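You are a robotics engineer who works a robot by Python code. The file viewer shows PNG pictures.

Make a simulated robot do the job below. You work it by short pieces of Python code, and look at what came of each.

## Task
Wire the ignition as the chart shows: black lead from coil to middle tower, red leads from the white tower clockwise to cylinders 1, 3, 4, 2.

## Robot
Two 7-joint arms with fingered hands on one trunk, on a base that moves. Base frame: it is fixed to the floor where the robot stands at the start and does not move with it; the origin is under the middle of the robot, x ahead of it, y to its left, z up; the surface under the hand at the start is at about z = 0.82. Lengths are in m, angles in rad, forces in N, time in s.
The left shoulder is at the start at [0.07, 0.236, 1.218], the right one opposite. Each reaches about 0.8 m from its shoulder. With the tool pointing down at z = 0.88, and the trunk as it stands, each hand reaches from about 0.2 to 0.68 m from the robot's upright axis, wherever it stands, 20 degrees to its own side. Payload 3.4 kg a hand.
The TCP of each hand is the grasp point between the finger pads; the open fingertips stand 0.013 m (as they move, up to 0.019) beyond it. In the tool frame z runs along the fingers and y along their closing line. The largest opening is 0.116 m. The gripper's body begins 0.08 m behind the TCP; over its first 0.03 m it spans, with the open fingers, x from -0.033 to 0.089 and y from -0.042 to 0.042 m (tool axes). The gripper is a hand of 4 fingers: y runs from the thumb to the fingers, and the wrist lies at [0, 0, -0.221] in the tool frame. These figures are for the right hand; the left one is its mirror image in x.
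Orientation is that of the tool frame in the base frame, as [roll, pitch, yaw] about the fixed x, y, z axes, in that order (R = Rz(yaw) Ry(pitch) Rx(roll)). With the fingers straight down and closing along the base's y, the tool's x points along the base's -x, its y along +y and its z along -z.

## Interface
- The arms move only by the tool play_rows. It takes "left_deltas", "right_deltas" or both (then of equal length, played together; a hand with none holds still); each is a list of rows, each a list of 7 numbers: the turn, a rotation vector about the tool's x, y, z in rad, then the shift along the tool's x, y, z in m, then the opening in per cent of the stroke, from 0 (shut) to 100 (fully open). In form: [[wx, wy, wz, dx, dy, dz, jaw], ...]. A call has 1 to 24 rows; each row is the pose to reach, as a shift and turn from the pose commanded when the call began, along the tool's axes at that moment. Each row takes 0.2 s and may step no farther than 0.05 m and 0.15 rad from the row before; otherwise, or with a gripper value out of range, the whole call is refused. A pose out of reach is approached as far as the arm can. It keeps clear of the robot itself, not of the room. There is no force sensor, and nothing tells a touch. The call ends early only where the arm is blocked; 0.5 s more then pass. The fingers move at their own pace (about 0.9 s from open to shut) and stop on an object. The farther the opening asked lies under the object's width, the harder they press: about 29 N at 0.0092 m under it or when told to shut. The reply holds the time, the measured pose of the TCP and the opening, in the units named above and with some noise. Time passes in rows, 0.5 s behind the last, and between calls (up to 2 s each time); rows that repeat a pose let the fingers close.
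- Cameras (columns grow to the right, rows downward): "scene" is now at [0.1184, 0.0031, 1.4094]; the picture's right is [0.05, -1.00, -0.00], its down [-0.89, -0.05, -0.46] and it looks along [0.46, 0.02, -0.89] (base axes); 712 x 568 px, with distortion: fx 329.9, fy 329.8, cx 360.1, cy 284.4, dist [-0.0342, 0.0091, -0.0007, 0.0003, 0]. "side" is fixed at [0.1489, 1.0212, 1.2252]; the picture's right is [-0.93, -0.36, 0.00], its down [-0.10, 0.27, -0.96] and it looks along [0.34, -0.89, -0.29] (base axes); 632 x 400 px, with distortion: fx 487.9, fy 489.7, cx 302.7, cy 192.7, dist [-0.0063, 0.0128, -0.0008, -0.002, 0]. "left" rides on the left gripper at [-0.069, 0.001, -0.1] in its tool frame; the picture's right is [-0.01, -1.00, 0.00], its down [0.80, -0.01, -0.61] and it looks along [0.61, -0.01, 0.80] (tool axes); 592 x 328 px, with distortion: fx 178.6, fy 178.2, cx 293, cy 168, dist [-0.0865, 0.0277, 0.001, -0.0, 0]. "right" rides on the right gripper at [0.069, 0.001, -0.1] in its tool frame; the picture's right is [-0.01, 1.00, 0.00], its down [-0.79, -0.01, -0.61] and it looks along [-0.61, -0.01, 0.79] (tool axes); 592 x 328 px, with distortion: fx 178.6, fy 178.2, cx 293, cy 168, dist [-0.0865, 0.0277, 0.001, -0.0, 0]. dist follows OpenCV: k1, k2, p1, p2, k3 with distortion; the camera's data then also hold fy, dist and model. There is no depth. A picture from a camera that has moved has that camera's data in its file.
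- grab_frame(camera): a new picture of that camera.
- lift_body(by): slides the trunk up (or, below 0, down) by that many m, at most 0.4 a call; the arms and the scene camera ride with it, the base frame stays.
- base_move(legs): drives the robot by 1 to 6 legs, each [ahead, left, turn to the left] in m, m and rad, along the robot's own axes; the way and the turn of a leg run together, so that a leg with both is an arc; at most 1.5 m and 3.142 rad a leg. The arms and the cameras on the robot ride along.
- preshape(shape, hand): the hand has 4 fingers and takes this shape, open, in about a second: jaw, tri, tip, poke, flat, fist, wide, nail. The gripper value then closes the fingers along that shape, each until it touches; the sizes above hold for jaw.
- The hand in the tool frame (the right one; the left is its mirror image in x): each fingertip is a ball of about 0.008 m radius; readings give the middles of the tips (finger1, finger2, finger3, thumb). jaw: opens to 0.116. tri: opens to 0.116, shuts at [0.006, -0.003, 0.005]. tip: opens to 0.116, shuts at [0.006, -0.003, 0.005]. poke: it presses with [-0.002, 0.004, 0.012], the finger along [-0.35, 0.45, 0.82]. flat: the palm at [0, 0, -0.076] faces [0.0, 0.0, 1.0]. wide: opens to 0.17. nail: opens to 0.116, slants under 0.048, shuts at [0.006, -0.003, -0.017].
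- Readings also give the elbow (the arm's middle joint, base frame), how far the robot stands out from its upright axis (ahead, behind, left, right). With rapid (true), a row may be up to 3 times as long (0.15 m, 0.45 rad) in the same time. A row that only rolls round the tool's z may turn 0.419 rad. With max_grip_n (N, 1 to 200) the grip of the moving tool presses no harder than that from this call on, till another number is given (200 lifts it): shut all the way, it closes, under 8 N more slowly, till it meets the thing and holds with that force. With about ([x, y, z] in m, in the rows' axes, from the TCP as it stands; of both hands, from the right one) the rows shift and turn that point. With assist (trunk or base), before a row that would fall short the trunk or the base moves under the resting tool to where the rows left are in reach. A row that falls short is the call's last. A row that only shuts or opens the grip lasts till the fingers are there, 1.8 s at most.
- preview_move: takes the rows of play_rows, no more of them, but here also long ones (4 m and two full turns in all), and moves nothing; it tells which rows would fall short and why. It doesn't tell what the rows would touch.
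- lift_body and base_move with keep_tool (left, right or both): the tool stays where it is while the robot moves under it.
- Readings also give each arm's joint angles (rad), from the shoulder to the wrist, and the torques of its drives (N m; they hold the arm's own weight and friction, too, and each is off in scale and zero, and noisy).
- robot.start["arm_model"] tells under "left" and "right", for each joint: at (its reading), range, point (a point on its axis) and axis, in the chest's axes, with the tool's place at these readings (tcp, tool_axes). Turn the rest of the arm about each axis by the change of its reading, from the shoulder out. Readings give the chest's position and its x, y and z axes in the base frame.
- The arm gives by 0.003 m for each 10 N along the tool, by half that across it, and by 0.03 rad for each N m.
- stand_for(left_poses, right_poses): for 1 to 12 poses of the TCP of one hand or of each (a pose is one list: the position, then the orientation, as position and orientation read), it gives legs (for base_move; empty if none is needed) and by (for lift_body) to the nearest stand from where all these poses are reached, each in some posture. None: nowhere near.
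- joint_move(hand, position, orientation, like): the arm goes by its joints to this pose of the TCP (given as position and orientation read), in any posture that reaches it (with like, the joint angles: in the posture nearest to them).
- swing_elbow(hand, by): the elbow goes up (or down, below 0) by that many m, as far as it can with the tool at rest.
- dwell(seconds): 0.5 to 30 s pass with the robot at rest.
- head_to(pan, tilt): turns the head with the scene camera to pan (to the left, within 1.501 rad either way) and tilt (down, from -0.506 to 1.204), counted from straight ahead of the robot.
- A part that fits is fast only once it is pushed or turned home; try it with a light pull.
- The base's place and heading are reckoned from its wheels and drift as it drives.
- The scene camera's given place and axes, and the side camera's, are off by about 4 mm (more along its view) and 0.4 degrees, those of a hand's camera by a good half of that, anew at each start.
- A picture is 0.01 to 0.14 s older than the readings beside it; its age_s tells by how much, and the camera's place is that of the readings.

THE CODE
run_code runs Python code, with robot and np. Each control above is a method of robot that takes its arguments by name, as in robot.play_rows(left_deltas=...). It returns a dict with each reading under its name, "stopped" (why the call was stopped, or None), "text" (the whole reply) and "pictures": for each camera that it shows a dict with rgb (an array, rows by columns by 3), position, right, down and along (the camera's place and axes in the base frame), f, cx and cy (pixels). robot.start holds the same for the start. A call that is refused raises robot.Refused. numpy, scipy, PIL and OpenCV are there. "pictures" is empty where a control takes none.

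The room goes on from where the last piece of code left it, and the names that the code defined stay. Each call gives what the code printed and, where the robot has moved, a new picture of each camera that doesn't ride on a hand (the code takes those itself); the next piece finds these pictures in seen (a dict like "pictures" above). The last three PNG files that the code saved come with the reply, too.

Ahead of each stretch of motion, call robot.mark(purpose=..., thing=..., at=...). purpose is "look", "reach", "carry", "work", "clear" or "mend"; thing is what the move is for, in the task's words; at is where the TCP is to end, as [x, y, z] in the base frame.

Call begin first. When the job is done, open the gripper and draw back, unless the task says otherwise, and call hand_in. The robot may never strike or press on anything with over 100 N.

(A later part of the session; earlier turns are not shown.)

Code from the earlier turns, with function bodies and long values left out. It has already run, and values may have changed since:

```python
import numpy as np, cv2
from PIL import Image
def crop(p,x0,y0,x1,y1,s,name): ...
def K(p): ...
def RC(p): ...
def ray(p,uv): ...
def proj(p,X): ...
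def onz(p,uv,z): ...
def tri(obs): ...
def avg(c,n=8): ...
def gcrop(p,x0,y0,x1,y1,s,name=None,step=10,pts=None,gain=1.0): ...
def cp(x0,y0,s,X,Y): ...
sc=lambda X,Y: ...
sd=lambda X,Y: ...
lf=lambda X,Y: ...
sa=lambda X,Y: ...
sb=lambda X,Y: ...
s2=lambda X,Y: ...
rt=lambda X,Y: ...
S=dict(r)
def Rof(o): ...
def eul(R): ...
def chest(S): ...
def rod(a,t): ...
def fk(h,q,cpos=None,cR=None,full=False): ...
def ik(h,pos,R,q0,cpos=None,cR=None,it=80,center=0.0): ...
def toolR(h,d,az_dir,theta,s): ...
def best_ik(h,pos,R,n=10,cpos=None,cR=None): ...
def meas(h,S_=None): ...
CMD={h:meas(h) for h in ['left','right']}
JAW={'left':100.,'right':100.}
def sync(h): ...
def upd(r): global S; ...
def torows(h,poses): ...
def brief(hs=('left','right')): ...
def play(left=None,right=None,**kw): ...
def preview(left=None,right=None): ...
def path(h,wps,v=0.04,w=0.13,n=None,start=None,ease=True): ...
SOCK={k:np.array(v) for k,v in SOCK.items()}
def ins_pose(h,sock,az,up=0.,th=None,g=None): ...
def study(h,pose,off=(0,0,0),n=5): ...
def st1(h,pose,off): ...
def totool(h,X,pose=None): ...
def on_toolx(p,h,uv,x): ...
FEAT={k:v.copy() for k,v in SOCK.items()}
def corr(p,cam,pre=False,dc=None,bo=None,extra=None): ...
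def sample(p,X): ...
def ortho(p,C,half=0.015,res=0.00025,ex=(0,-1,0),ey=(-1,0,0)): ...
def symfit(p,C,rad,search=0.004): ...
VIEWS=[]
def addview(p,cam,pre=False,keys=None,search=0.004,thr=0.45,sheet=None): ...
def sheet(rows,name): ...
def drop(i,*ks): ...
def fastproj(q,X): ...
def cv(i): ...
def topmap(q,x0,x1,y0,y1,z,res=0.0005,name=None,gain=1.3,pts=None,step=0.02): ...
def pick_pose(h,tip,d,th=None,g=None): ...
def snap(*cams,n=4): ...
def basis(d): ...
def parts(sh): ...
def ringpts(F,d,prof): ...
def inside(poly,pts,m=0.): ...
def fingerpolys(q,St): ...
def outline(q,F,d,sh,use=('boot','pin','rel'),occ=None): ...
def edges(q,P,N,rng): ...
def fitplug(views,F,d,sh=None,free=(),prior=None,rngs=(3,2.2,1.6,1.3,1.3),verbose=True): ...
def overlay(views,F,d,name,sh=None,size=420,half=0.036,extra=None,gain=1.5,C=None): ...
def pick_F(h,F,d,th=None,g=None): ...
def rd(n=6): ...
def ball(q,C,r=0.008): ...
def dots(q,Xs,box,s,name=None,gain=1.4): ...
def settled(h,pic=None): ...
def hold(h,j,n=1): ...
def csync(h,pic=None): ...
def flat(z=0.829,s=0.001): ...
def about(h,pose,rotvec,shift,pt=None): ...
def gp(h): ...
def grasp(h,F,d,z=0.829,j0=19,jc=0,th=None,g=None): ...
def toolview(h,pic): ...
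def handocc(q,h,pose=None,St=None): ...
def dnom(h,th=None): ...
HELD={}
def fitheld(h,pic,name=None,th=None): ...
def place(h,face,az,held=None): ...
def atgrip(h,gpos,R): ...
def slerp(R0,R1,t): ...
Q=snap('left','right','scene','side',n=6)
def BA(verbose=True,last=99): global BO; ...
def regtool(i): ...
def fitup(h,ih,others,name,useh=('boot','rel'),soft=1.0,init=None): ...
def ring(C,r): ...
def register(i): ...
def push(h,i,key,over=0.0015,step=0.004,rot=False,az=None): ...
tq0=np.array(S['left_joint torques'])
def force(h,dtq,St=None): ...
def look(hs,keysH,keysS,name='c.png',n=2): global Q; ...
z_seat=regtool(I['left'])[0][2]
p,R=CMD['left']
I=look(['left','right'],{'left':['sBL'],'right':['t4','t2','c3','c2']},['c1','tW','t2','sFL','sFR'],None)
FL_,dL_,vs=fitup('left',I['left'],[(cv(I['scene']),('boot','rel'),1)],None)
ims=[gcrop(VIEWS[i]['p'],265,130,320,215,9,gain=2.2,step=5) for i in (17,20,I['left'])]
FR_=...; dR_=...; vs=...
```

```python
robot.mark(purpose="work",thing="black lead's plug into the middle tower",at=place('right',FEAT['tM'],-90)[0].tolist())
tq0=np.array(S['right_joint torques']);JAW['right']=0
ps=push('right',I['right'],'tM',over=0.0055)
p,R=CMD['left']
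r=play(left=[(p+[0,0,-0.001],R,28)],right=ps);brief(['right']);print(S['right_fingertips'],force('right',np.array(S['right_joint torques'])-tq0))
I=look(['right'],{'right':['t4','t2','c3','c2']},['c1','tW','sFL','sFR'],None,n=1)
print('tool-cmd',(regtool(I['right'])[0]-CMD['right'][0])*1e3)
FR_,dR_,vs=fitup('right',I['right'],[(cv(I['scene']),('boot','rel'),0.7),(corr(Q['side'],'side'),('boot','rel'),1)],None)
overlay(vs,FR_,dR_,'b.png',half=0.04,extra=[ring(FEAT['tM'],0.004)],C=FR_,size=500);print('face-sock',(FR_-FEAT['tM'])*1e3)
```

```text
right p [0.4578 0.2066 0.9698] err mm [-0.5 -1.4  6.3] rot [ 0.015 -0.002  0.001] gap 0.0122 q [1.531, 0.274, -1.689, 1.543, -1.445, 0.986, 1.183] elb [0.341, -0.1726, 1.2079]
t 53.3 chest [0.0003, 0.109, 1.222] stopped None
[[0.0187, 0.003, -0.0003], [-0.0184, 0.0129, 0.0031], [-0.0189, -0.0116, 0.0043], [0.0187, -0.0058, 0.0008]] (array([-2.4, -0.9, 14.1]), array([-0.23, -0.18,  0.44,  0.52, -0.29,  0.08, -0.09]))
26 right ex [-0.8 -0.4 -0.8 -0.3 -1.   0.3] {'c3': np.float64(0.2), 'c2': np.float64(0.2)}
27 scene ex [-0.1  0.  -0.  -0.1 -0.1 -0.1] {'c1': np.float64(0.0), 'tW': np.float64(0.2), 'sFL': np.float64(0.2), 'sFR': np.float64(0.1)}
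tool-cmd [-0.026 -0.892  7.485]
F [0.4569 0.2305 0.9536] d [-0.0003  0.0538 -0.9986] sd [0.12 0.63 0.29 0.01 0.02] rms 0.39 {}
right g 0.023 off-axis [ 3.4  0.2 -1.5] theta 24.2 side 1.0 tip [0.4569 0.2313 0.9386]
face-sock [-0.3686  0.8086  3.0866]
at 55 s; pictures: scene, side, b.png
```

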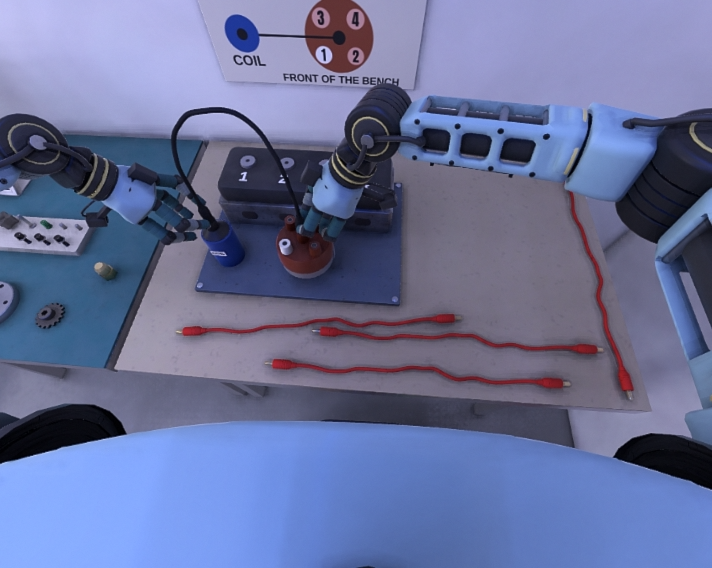

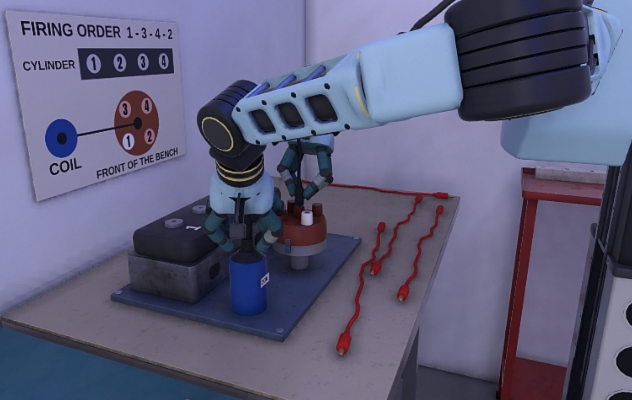

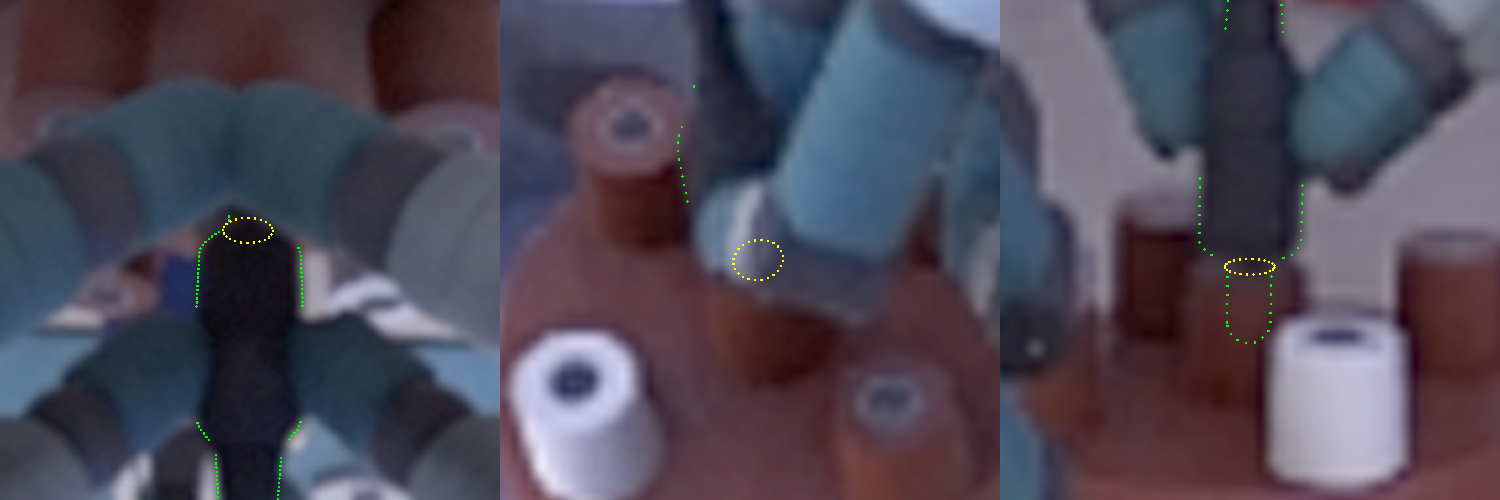

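```python
p,R=CMD['right']
r=play(right=[(p+[0,0,-z],R,0) for z in (0.002,0.004,0.004)]);brief(['right']);print(S['right_fingertips'],force('right',np.array(S['right_joint torques'])-tq0))
I=look(['right'],{'right':['c3','c2']},['c1','tW','sFL','sFR'],None,n=1)
print('tool-cmd',(regtool(I['right'])[0]-CMD['right'][0])*1e3)
FR_,dR_,vs=fitup('right',I['right'],[(cv(I['scene']),('boot','rel'),0.7),(corr(Q['side'],'side'),('boot','rel'),1)],None)
overlay(vs,FR_,dR_,'b.png',half=0.04,extra=[ring(FEAT['tM'],0.004)],C=FR_,size=500);print('face-sock',(FR_-FEAT['tM'])*1e3)
```

```text
right p [0.4567 0.2074 0.966 ] err mm [-1.6 -0.6  6.5] rot [ 0.015 -0.001  0.001] gap 0.0122 q [1.525, 0.272, -1.695, 1.541, -1.45, 0.981, 1.183] elb [0.3407, -0.1758, 1.2064]
t 57.6 chest [0.0005, 0.1092, 1.2219] stopped None
[[0.0187, 0.003, -0.0003], [-0.0184, 0.0129, 0.0031], [-0.0189, -0.0116, 0.0043], [0.0187, -0.0058, 0.0008]] (array([-2.2, -0.6, 13.9]), array([-0.21,  0.03,  0.35,  0.81, -0.34,  0.03, -0.11]))
28 right ex [-0.8  0.1 -1.7 -0.4 -1.  -0.1] {'c3': np.float64(0.2), 'c2': np.float64(0.3)}
29 scene ex [-0.   0.  -0.  -0.  -0.  -0.1] {'c1': np.float64(0.0), 'tW': np.float64(0.1), 'sFL': np.float64(0.2), 'sFR': np.float64(0.1)}
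tool-cmd [-0.1982 -0.8003  7.29  ]
F [0.4568 0.23   0.9496] d [ 0.0012  0.0203 -0.9998] sd [0.13 0.85 0.28 0.02 0.03] rms 0.43 {}
right g 0.0227 off-axis [ 3.6  0.2 -1.8] theta 26.1 side 1.0 tip [0.4568 0.2303 0.9347]
face-sock [-0.5027  0.3528 -0.8768]
at 59 s; pictures: scene, side, b.png
```

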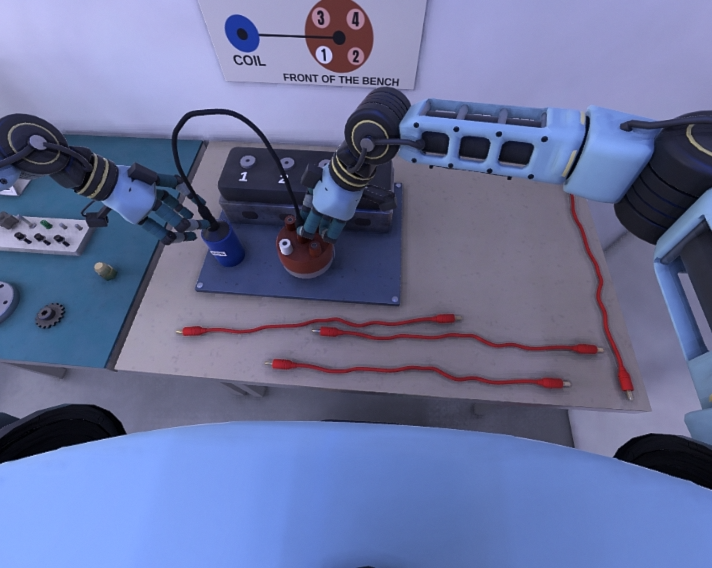

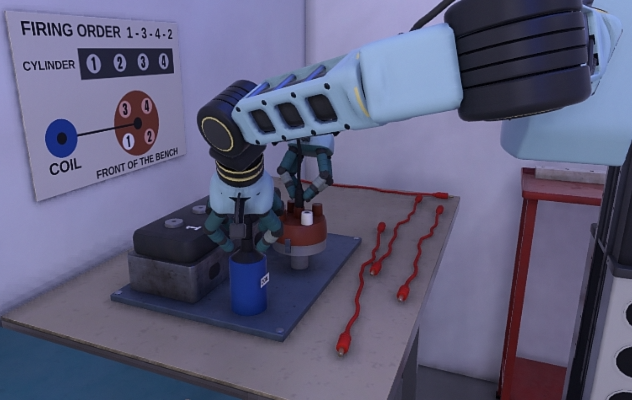

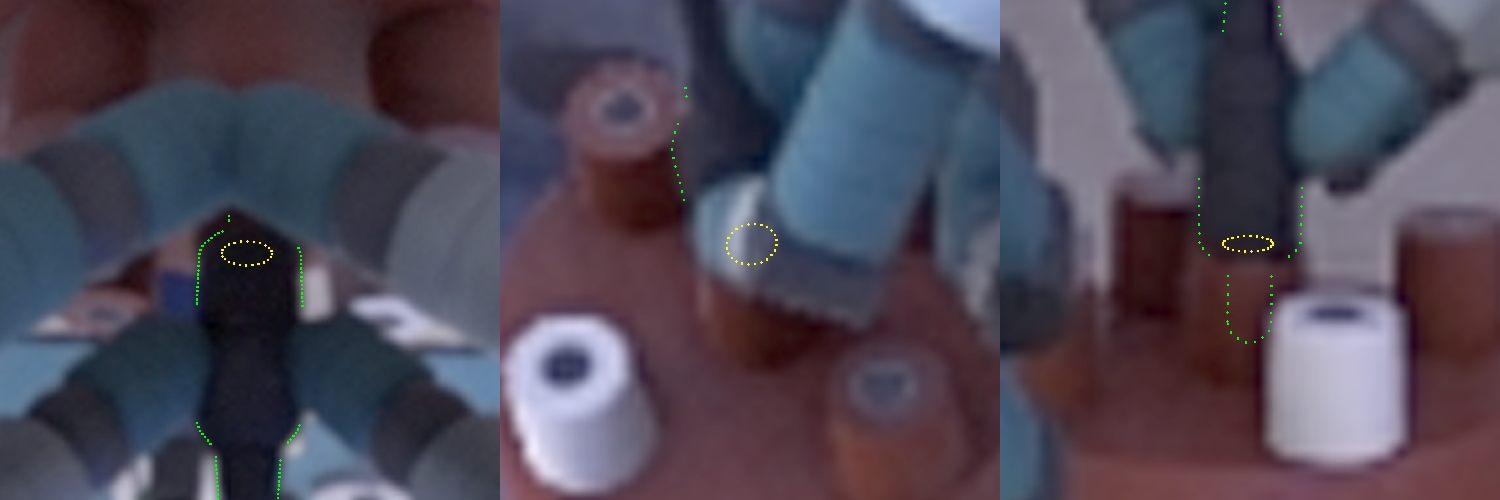

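```python
zb=regtool(I['right'])[0][2];ib=I['right'];sb_=Q['side']
p,R=CMD['right']
r=play(right=[(p+[0,0,-z],R,0) for z in (0.0015,0.003,0.003)]);brief(['right']);print(S['right_fingertips'],force('right',np.array(S['right_joint torques'])-tq0))
I=look(['right'],{'right':['c3','c2']},['c1','tW','sFL','sFR'],None,n=1)
print('tool-cmd',(regtool(I['right'])[0]-CMD['right'][0])*1e3,'moved',(regtool(I['right'])[0][2]-zb)*1e3)
FR_,dR_,vs=fitup('right',I['right'],[(cv(I['scene']),('boot','rel'),0.7),(corr(Q['side'],'side'),('boot','rel'),1)],None)
print('face-sock',(FR_-FEAT['tM'])*1e3)
Image.fromarray(np.hstack([gcrop(x,280,165,320,225,14,gain=2.5,step=5) for x in (sb_,Q['side'])])).save('a.png')
Image.fromarray(np.hstack([gcrop(VIEWS[i]['p'],265,130,325,215,9,gain=3,step=5) for i in (26,ib,I['right'])])).save('b.png')
```

```text
right p [0.4566 0.2076 0.9655] err mm [-1.7 -0.4  9. ] rot [ 0.019 -0.002  0.002] gap 0.0123 q [1.522, 0.272, -1.695, 1.539, -1.452, 0.976, 1.182] elb [0.3404, -0.1762, 1.2046]
t 61.9 chest [-0.0002, 0.1088, 1.2221] stopped None
[[0.0187, 0.003, -0.0003], [-0.0184, 0.0129, 0.0031], [-0.0193, -0.0124, 0.0026], [0.0187, -0.0058, 0.0008]] (array([-2.3, -1.4, 17.1]), array([-0.48,  0.09,  0.47,  0.79, -0.34,  0.04, -0.14]))
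30 right ex [-0.2 -0.6 -2.2 -0.9 -1.   0.2] {'c3': np.float64(0.5), 'c2': np.float64(0.7)}
31 scene ex [-0.1  0.  -0.  -0.  -0.1 -0. ] {'c1': np.float64(0.1), 'tW': np.float64(0.1), 'sFL': np.float64(0.3), 'sFR': np.float64(0.0)}
tool-cmd [-0.5508 -0.6259 10.1753] moved -0.11468740550735212
F [0.4565 0.2305 0.9496] d [ 0.0019  0.0265 -0.9996] sd [0.13 0.91 0.29 0.02 0.03] rms 0.47 {}
right g 0.0227 off-axis [ 3.8  0.2 -1.8] theta 25.9 side 1.0 tip [0.4565 0.2309 0.9346]
face-sock [-0.8227  0.8626 -0.9391]
at 64 s; pictures: scene, side, a.png, b.png
```

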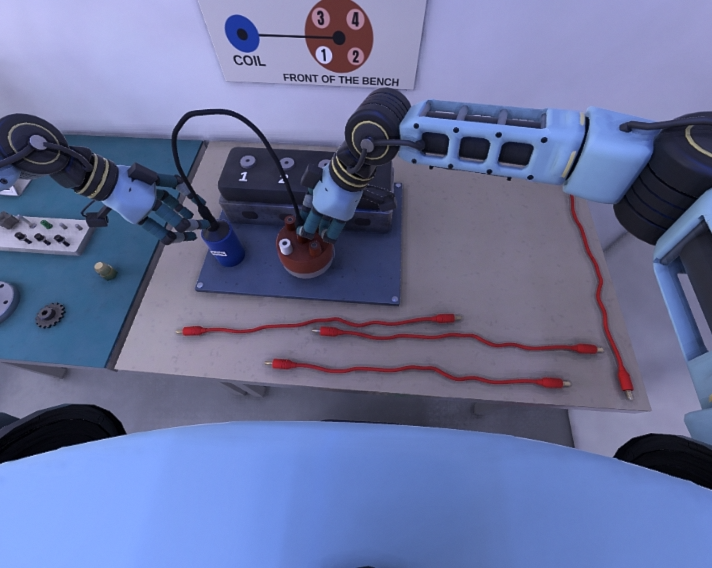

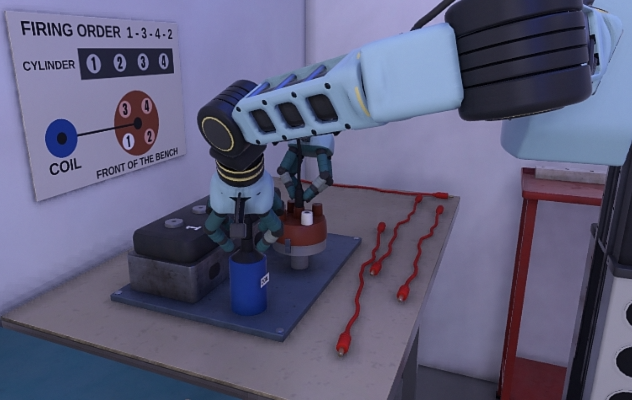

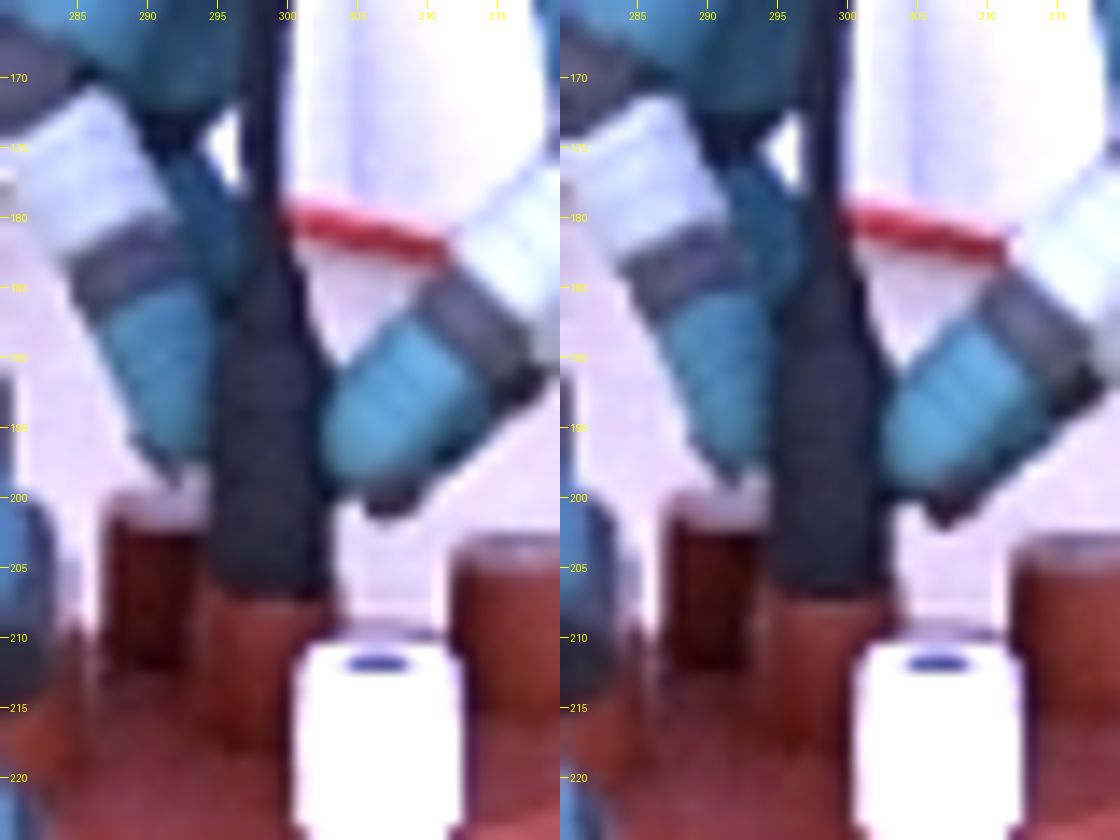

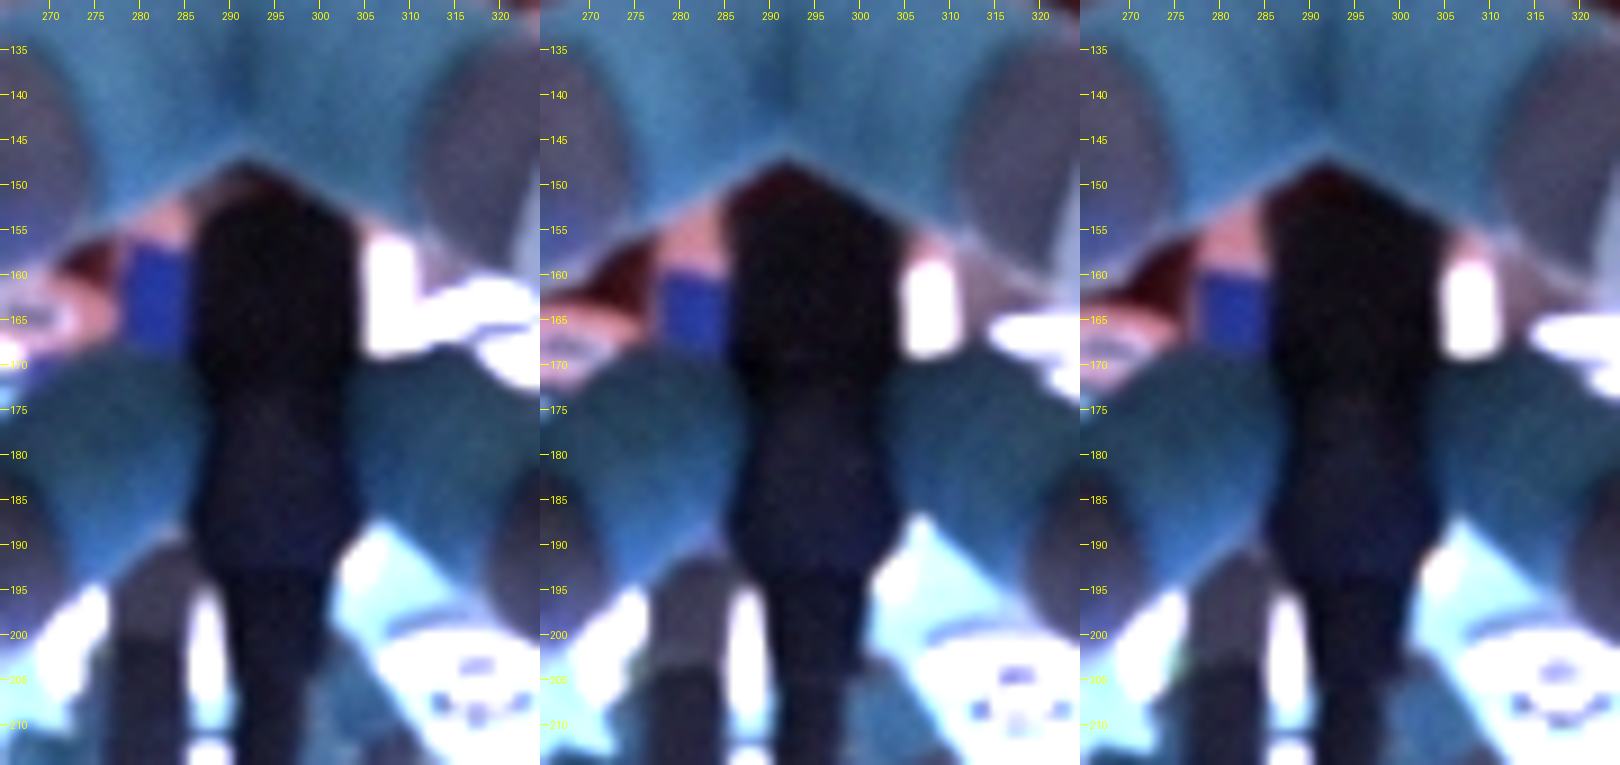

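```python
zb=regtool(I['right'])[0][2];p,R=CMD['right']
r=play(right=[(p+[0,0,z],R,0) for z in (0.005,0.009,0.0115,0.0115)]);brief(['right']);print(force('right',np.array(S['right_joint torques'])-tq0))
I=look(['right'],{'right':['c3','c2']},['c1','tW','sFL','sFR'],None,n=1)
print('tool-cmd',(regtool(I['right'])[0]-CMD['right'][0])*1e3,'moved',(regtool(I['right'])[0][2]-zb)*1e3)
FR_,dR_,vs=fitup('right',I['right'],[(cv(I['scene']),('boot','rel'),0.7),(corr(Q['side'],'side'),('boot','rel'),1)],None)
print('face-sock',(FR_-FEAT['tM'])*1e3)
# clearance model
def arch(a,b,L=0.43,n=40):
    A=FEAT[a]+[0,0,0.043];B=FEAT[b]+[0,0,0.043];s=np.linalg.norm((B-A)[:2]);r=s/2;leg=max(0,(L-np.pi*r)/2);e=(B-A)/np.linalg.norm(B-A)
    t=np.linspace(0,np.pi,n);top=(A+B)/2+[0,0,leg]-np.cos(t)[:,None]*e*r+np.sin(t)[:,None]*np.array([0,0,r])
    l=np.linspace(0,1,8)[:,None]*np.array([0,0,leg])
    return np.vstack([A+l,top,B+l[::-1]])
ARCH={'K':arch('coil','tM')};PLUGGED=['coil','tM']
def handspheres(h,gap=0.02):
    sx=1 if h=='right' else -1;out=[]
    for x in(-.019,.019):
        for sg in(-1,1):
            t=np.array([x,sg*(gap/2+.008),.004]);kn=np.array([x,sg*(0.043+0.4*(gap/2+.008)),-0.03]);bs=np.array([x,sg*.03,-.077])
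            for f in np.linspace(0,1,5): out.append((*(t+(kn-t)*f),0.008+0.003*f,0))
            for f in(.33,.66,1): out.append((*(kn+(bs-kn)*f),0.012,0))
    for y in(-.018,.018):
        for x in (-.008,.008): out.append((x,y,-.098,.025,1))
    for z,rr in((-.12,.033),(-.145,.033),(-.17,.037),(-.195,.045),(-.221,.056)): out.append((0,0,z,rr,2))
    out+=[(sx*.074,0,-.106,.018,3),(sx*.05,0,-.108,.008,3),(sx*.06,0,-.128,.006,3),(-sx*.043,0,-.095,.014,4),(-sx*.043,0,-.115,.014,4)]
    return np.array(out)
PN=['finger','palm','wrist','camera','block','forearm','elbow']
def body(h,p,R,gap,q=None,off=np.zeros(3)):
    hs=handspheres(h,gap);X=np.c_[hs[:,:3]@R.T+p,hs[:,3:]]
    if q is not None:
        c0,cR=chest(S);pts=fk(h,q,c0+off,cR,True)[2];w=p-R[:,2]*0.221;e=pts[3]
        X=np.vstack([X]+[[*(w+(e-w)*f),0.04 if f<.7 else 0.05,5] for f in np.linspace(.15,.85,8)]+[[*e,0.07,6]])
    return X
def sdbox(X,lo,hi):
    d=np.maximum(np.array(lo)-X,X-np.array(hi));return np.linalg.norm(np.maximum(d,0),axis=1)+np.minimum(d.max(1),0)
def sdcyl(X,c,r,z0,z1):
    d=np.c_[np.linalg.norm(X[:,:2]-c[:2],axis=1)-r,np.maximum(z0-X[:,2],X[:,2]-z1)];return np.linalg.norm(np.maximum(d,0),axis=1)+np.minimum(d.max(1),0)
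def clear(X,skip=()):
    C=X[:,:3];D={'table':C[:,2]-0.82,'plate':sdbox(C,[.383,.045,.82],[.71,.455,.831]),'engine':sdbox(C,[.568,.07,.82],[.69,.42,.9375]),'wall':0.822-C[:,0],
      'cap':sdcyl(C,FEAT['tM'],.05,.82,.931),'can':sdcyl(C,FEAT['coil'],.03,.82,.925)}
    for k in SOCK:
        if k not in skip: D[k]=sdcyl(C,FEAT[k],.016 if k[1] in'1234' and k[0]=='c' else .0095,.9,FEAT[k][2])
        if k in PLUGGED and k not in skip: D[k]=np.minimum(D[k],np.minimum(sdcyl(C,FEAT[k],.0083,.9,FEAT[k][2]+.03),sdcyl(C,FEAT[k],.005,.9,FEAT[k][2]+.044)))
    for k,A in ARCH.items():
        if 'arch'+k not in skip: D['arch'+k]=np.linalg.norm(C[:,None]-A[None],axis=2).min(1)-.0035
    return {k:((d-X[:,3]).min(),PN[int(X[(d-X[:,3]).argmin(),4])]) for k,d in D.items()}
def check(h,ps,skip=(),lim=0.02,off=np.zeros(3),q0=None):
    q=np.array(q0 if q0 is not None else S[h+'_joint angles']);c0,cR=chest(S);best={};bs=[];mm=9
    for i,(p,R,j) in enumerate(ps):
        q,e,m,_=ik(h,p,R,q,c0+off,cR,it=25,center=0.15);mm=min(mm,m if e<0.004 else -e)
        X=body(h,p,R,max(j,12)*0.00116,q,off);bs.append(X)
        for k,(d,n) in clear(X,skip).items():
            if d<best.get(k,(lim,))[0]: best[k]=(round(float(d),3),n,i)
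    print(h,len(ps),'rows; margin',round(float(mm),2),best);return bs
def between(a,b):
    n=max(len(a),len(b));d=[]
    for i in range(n):
        A=a[min(i,len(a)-1)];B=b[min(i,len(b)-1)];d.append(float((np.linalg.norm(A[:,None,:3]-B[None,:,:3],axis=2)-A[:,None,3]-B[None,:,3]).min()))
    print('arms apart',np.round(d,2))
FA,dA,_=fitplug([dict(q=cv(I['scene']),use=('boot','rel')),dict(q=corr(Q['side'],'side'),use=('boot',))],[0.306,0.451,0.829],[-0.11,1,0],prior=flat(0.828))
FAR,dAR,_=fitplug([dict(q=cv(I['scene']),use=('boot','rel'))],[0.359,-0.056,0.829],[0.11,-1,0],prior=flat(0.828,0.0003))
dots(cv(I['scene']),[ARCH['K']],(120,60,400,280),4,'a.png')
```

```text
right p [0.4578 0.2073 0.9658] err mm [-0.5 -0.7 -2.2] rot [0.002 0.003 0.003] gap 0.0122 q [1.532, 0.267, -1.695, 1.541, -1.449, 0.993, 1.192] elb [0.3419, -0.1724, 1.2097]
t 66.5 chest [0.0035, 0.1102, 1.2205] stopped None
(array([-1.4, -0.6,  2. ]), array([ 0.09, -0.33,  0.26,  0.23, -0.2 ,  0.09, -0.04]))
32 right ex [-0.2  1.3 -1.  -1.6 -0.7 -0.5] {'c3': np.float64(0.3), 'c2': np.float64(0.7)}
33 scene ex [-0. -0. -0. -0. -0. -0.] {'c1': np.float64(0.1), 'tW': np.float64(0.2), 'sFL': np.float64(0.2), 'sFR': np.float64(0.2)}
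tool-cmd [-0.1757 -0.3431 -0.1018] moved 1.2228802936714578
F [0.4568 0.2306 0.9499] d [ 0.0005  0.02   -0.9998] sd [0.12 0.78 0.3  0.02 0.03] rms 0.39 {}
right g 0.0232 off-axis [ 3.6  0.2 -1.7] theta 25.3 side 0.8 tip [0.4568 0.2309 0.9349]
face-sock [-0.5268  0.9251 -0.6324]
F [0.307  0.4519 0.8282] d [-0.0988  0.9949 -0.0224] sd [0.24 0.44 0.48 0.02 0.02] rms 0.48 {}
F [ 0.3604 -0.0558  0.828 ] d [ 0.089  -0.996   0.0004] sd [0.34 0.55 0.3  0.02 0.02] rms 0.24 {}
at 68 s; pictures: scene, side, a.png
```

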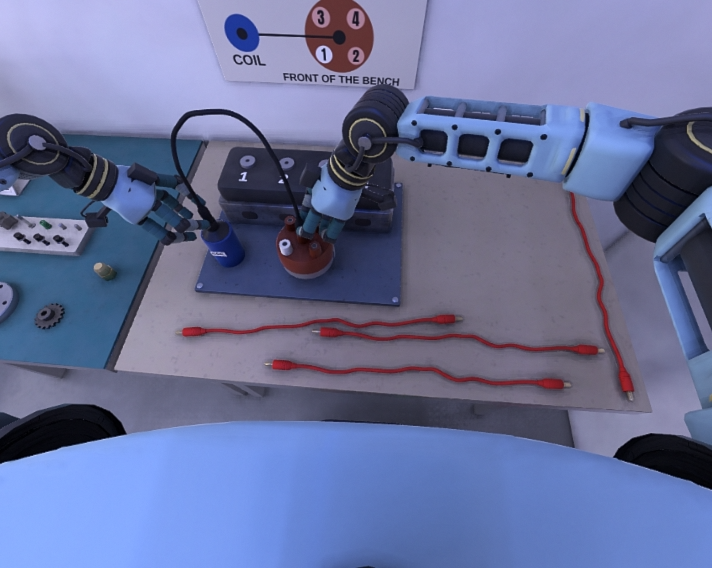

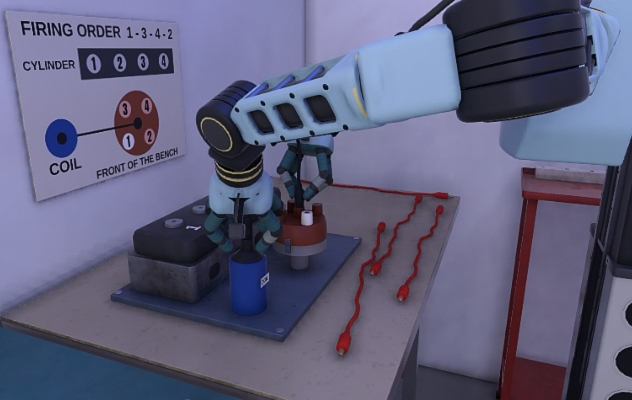

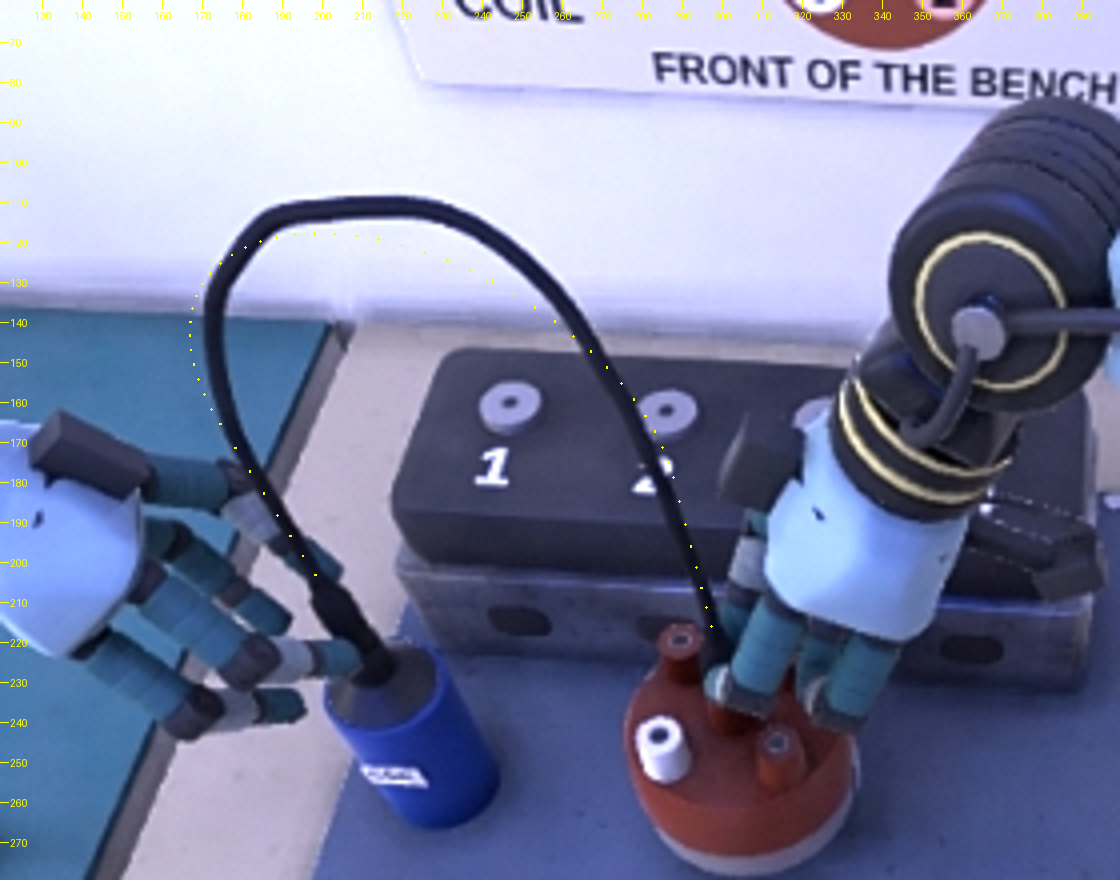

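```python
ZG=0.8272
CMD['right']=regtool(I['right']);csync('left')
pR0,RR0=CMD['right'];pL0,RL0=CMD['left']
for j in (18,20,24):
    X=body('right',pR0+[0,0,0.001],RR0,j*0.00116);c=clear(X);print(j,{k:(round(float(c[k][0]),4),c[k][1]) for k in ('t2','t4','tW','t3')})
pA,RA=pick_F('left',[FA[0],FA[1],ZG],dA);hovA=pA-RA[:,2]*0.035+[0,0,0.015]
pAR,RAR=pick_F('right',[FAR[0],FAR[1],ZG],dAR)
JAW['left']=24
wL=[(pL0-RL0[:,2]*0.04+[-0.005,0.01,0],RL0,24),(*atgrip('left',[0.37,0.44,0.985],slerp(RL0,RA,0.35)),24),(*atgrip('left',[0.315,0.42,0.915],slerp(RL0,RA,0.75)),24),(hovA,RA,24)]
psL=path('left',wL,v=0.035,w=0.125)
st=(pR0+[0,0,0.0015],RR0,19)
wR=[(pR0-RR0[:,2]*0.04+[0,-0.005,0],RR0,19),(*atgrip('right',[0.42,0.08,1.01],slerp(RR0,RAR,0.25)),24),(*atgrip('right',[0.38,-0.06,0.98],slerp(RR0,RAR,0.55)),24)]
psR=[(st[0],RR0,0),st]+path('right',wR,start=st,v=0.03)
psR=[(p,R,j if j in(0,19) else 24) for p,R,j in psR]
a=check('left',psL,skip=('coil',));b=check('right',psR,skip=('tM',));between(a,b)
n=max(len(psL),len(psR));pad=lambda ps,n:ps+[ps[-1]]*(n-len(ps))
print(preview(left=pad(psL,n),right=pad(psR,n)))
```

```text
18 {'t2': (0.0008, 'finger'), 't4': (-0.0011, 'finger'), 'tW': (0.0232, 'finger'), 't3': (0.0223, 'finger')}
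20 {'t2': (0.0004, 'finger'), 't4': (-0.0012, 'finger'), 'tW': (0.023, 'finger'), 't3': (0.0221, 'finger')}
24 {'t2': (-0.0003, 'finger'), 't4': (-0.0013, 'finger'), 'tW': (0.0228, 'finger'), 't3': (0.0218, 'finger')}
left 15 rows; margin 0.08 {}
right 13 rows; margin 0.37 {'cap': (0.018, 'finger', 0), 't4': (-0.001, 'finger', 1), 't2': (0.001, 'finger', 1), 'archK': (0.008, 'block', 0)}
arms apart [0.18 0.18 0.2  0.22 0.25 0.26 0.27 0.25 0.23 0.21 0.2  0.19 0.18 0.17 0.16]
every row is in reach
left fingertips at the last pose, as now bent (base frame): [[0.283, 0.413, 0.893], [0.284, 0.394, 0.86], [0.333, 0.399, 0.86], [0.331, 0.418, 0.893]]
right fingertips at the last pose, as now bent (base frame): [[0.379, -0.094, 0.998], [0.367, -0.061, 0.98], [0.392, -0.059, 0.981], [0.388, -0.094, 0.997]]
at 72 s; pictures: scene, side
```

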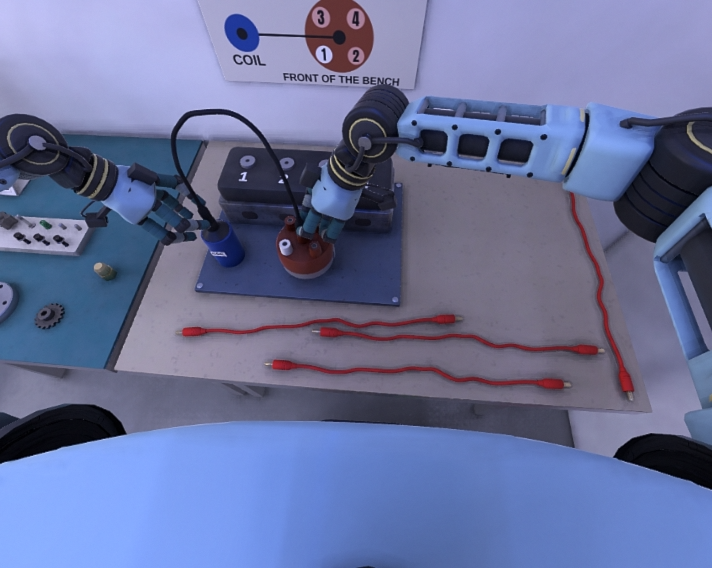

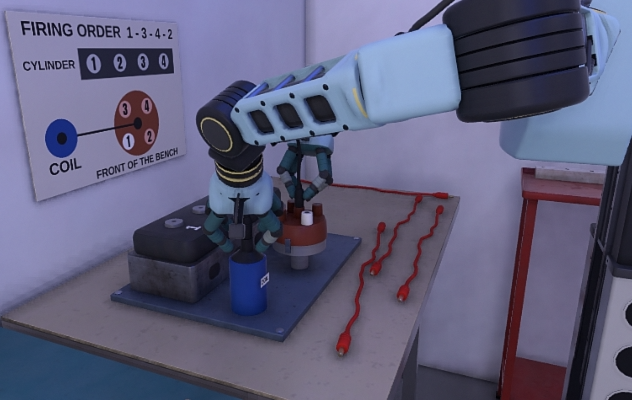

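```python
robot.mark(purpose="clear",thing="black lead",at=wR[0][0].tolist())
r=play(right=[(st[0],RR0,0),st]+path('right',wR[:1],start=st,n=2),left=[(pL0,RL0,28)]*2+[(p,R,28) for p,R,j in path('left',wL[:1],n=2)])
JAW['left']=JAW['right']=24
psL=path('left',wL[1:],v=0.035,w=0.125);psR=path('right',wR[1:],v=0.03)
a=check('left',psL);b=check('right',psR);between(a,b)
robot.mark(purpose="reach",thing="red lead for cylinder 1",at=pA.tolist())
if not r['stopped']: r=play(left=psL,right=psR)
brief()
Q=snap('left','right','scene','side',n=3)
qL=corr(Q['left'],'left');qs=corr(Q['side'],'side')
vs=[dict(q=qL,use=('boot','rel'))]
FA2,dA2,_=fitplug(vs,FA,dA,prior=flat(0.828,0.0003),rngs=(4,3,2,1.5,1.3))
overlay(vs+[dict(q=qs)],FA2,dA2,'a.png')
gcrop(Q['side'],200,80,360,280,6,'b.png',gain=1.8)
```

```text
left 14 rows; margin 0.08 {}
right 10 rows; margin 0.37 {}
arms apart [0.23 0.26 0.28 0.29 0.3  0.29 0.26 0.24 0.22 0.2  0.19 0.18 0.17 0.16]
left p [0.3091 0.4017 0.8781] err mm [-2.4 -1.7  0.1] rot [-0.003  0.004  0.004] gap 0.0288 q [1.497, 0.45, -2.295, 1.955, -1.791, 1.958, 1.744] elb [0.323, 0.4447, 1.1835]
right p [ 0.3809 -0.0765  0.9911] err mm [-0.8 -0.9 -0.6] rot [ 0.001  0.009 -0.   ] gap 0.0276 q [1.887, 0.67, -1.957, 2.14, -1.552, 1.651, 1.353] elb [0.2905, -0.2785, 1.281]
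t 78.9 chest [0.0031, 0.1088, 1.2193] stopped None
F [0.3073 0.4506 0.8281] d [-0.1115  0.9938  0.0008] sd [0.11 0.31 0.31 0.01 0.02] rms 0.24 {}
at 79 s; pictures: scene, side, a.png, b.png
```

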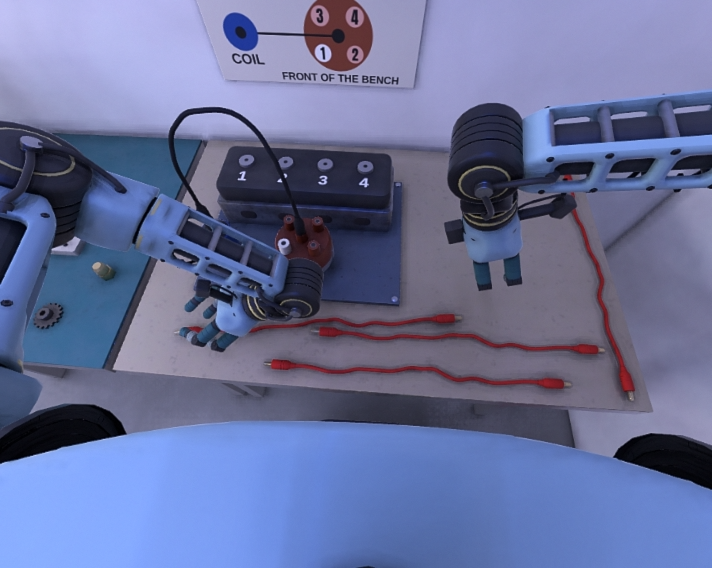

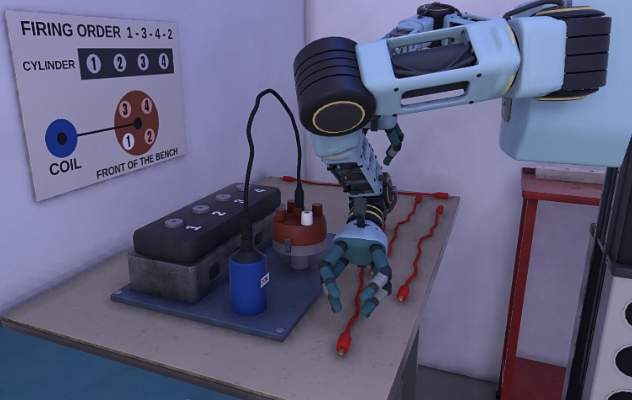

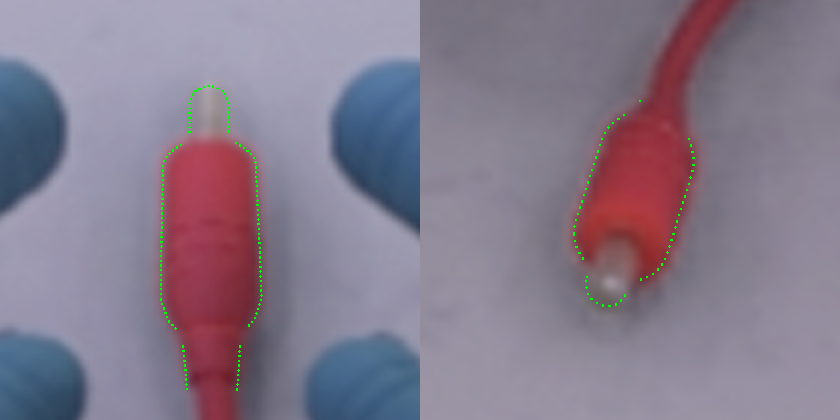

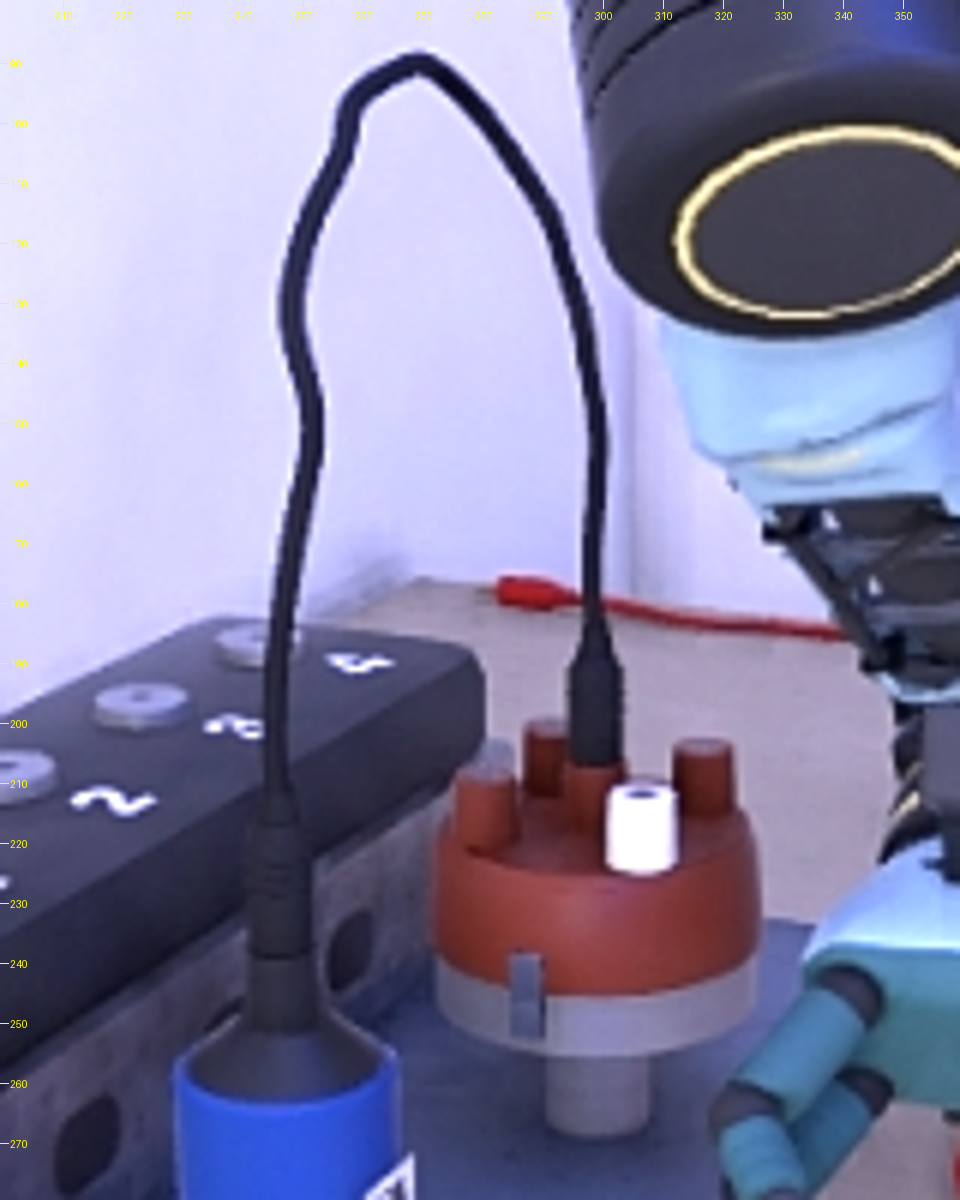

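```python
def grasp(h,F,d,z=None,j0=21,jc=0,th=None,g=None):
    csync(h);z=z or ZG
    pp,Rp=pick_F(h,[F[0],F[1],z],d,th,g);JAW[h]=j0
    ps=path(h,[(pp-Rp[:,2]*0.016+[0,0,0.001],Rp,j0),(pp,Rp,j0)],v=0.011)
    ps+=[(pp,Rp,j0),(pp,Rp,jc),(pp,Rp,jc)]
    tq=np.array(S[h+'_joint torques'])
    r=play(**{h:ps});brief([h]);print(S[h+'_fingertips'],force(h,np.array(S[h+'_joint torques'])-tq)[0]);return r
TH=np.radians(28);G=0.0238
r=grasp('left',FA2,dA2,jc=6.5)
Q=snap('left','side',n=1)
print('cam-cmd',(settled('left',Q['left'])[0]-CMD['left'][0])*1e3)
fitheld('left',Q['left'],'a.png')
gcrop(Q['side'],310,290,390,370,10,'b.png',gain=1.5)
```

```text
left p [0.3085 0.4323 0.8494] err mm [-0.7  1.3  3.3] rot [ 0.002 -0.001  0.002] gap 0.012 q [1.452, 0.482, -2.368, 1.895, -1.873, 1.899, 1.721] elb [0.3182, 0.4515, 1.167]
t 85.4 chest [0.0032, 0.1088, 1.2193] stopped None
[[-0.0191, 0.004, 0.0008], [0.0192, 0.0131, 0.0042], [0.019, -0.0132, 0.0047], [-0.0197, -0.0074, 0.002]] [0.  0.2 0.3]
cam-cmd [-1.6351  1.7473  1.3999]
F [ 0.0063 -0.0001  0.0272] d [-0.4708  0.0015  0.8823] sd [0.82 0.13 1.38 0.03 0.04] rms 0.37 {}
left g 0.0264 off-axis [-0.1 -0.2 -0.1] theta 28.1 side 0.1
at 85 s; pictures: scene, side, a.png, b.png
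```

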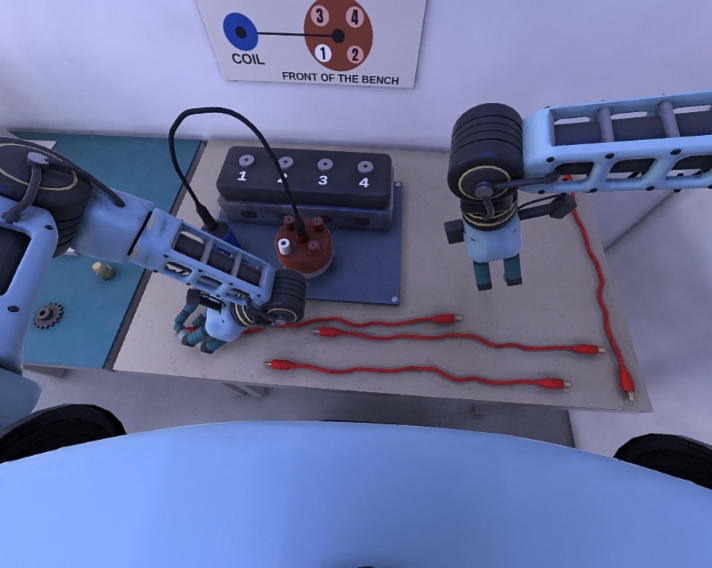

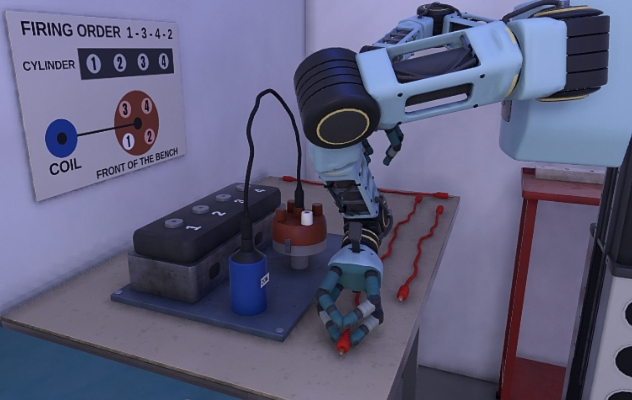

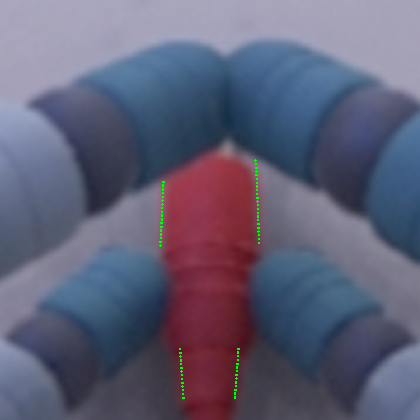

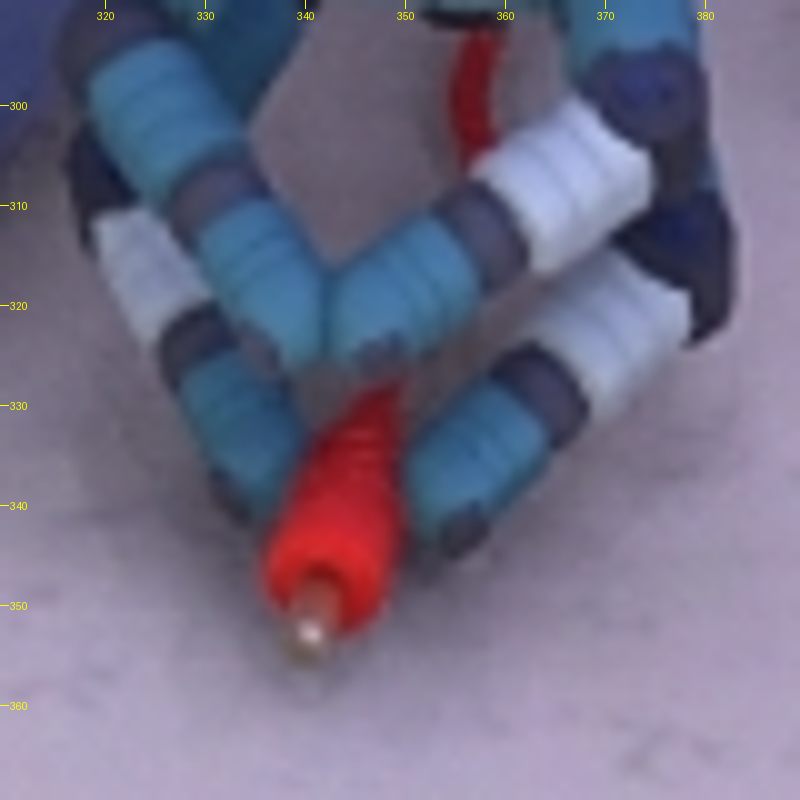

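```python
def nomheld(h,g=None,th=None,off=0.0025):
    d=dnom(h,th);n=np.array([d[2],0,-d[0]])*(-1 if h=='right' else 1)
    HELD[h]=(gp(h)+[0,0,-0.0015]+d*(g or G)+n*off,d)
nomheld('left');print(HELD['left'])
csync('left');csync('right')
ax=CMD['left'][1][:,1]
w1=about('left',CMD['left'],ax*0.05,[0,-0.004,0.022]);w2=about('left',CMD['left'],ax*np.radians(50),[0.012,-0.027,0.075])
pAR,RAR=pick_F('right',[FAR[0],FAR[1]+0.002,ZG],dAR);hov=pAR-RAR[:,2]*0.035+[0,0,0.015]
psL=path('left',[(*w1,6.5),(*w2,6.5)],n=9)
psR=hold('right',24,3)+path('right',[(*atgrip('right',[0.362,-0.025,0.915],slerp(CMD['right'][1],RAR,0.6)),24),(hov,RAR,24)],v=0.03,w=0.11)
a=check('left',psL);b=check('right',psR);between(a,b)
n=max(len(psL),len(psR));t=preview(left=pad(psL,n),right=pad(psR,n));print(t)
```

```text
(array([ 0.0097, -0.0003,  0.026 ]), array([-0.4695,  0.    ,  0.8829]))
left 9 rows; margin 0.14 {}
right 10 rows; margin 0.05 {}
arms apart [0.19 0.19 0.19 0.16 0.14 0.12 0.11 0.11 0.11 0.1 ]
every row is in reach
left fingertips at the last pose, as now bent (base frame): [[0.312, 0.436, 0.917], [0.307, 0.399, 0.906], [0.333, 0.402, 0.907], [0.324, 0.438, 0.917]]
right fingertips at the last pose, as now bent (base frame): [[0.338, -0.02, 0.893], [0.337, -0.002, 0.859], [0.38, 0.002, 0.859], [0.382, -0.016, 0.893]]
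at 85 s; pictures: scene, side
```

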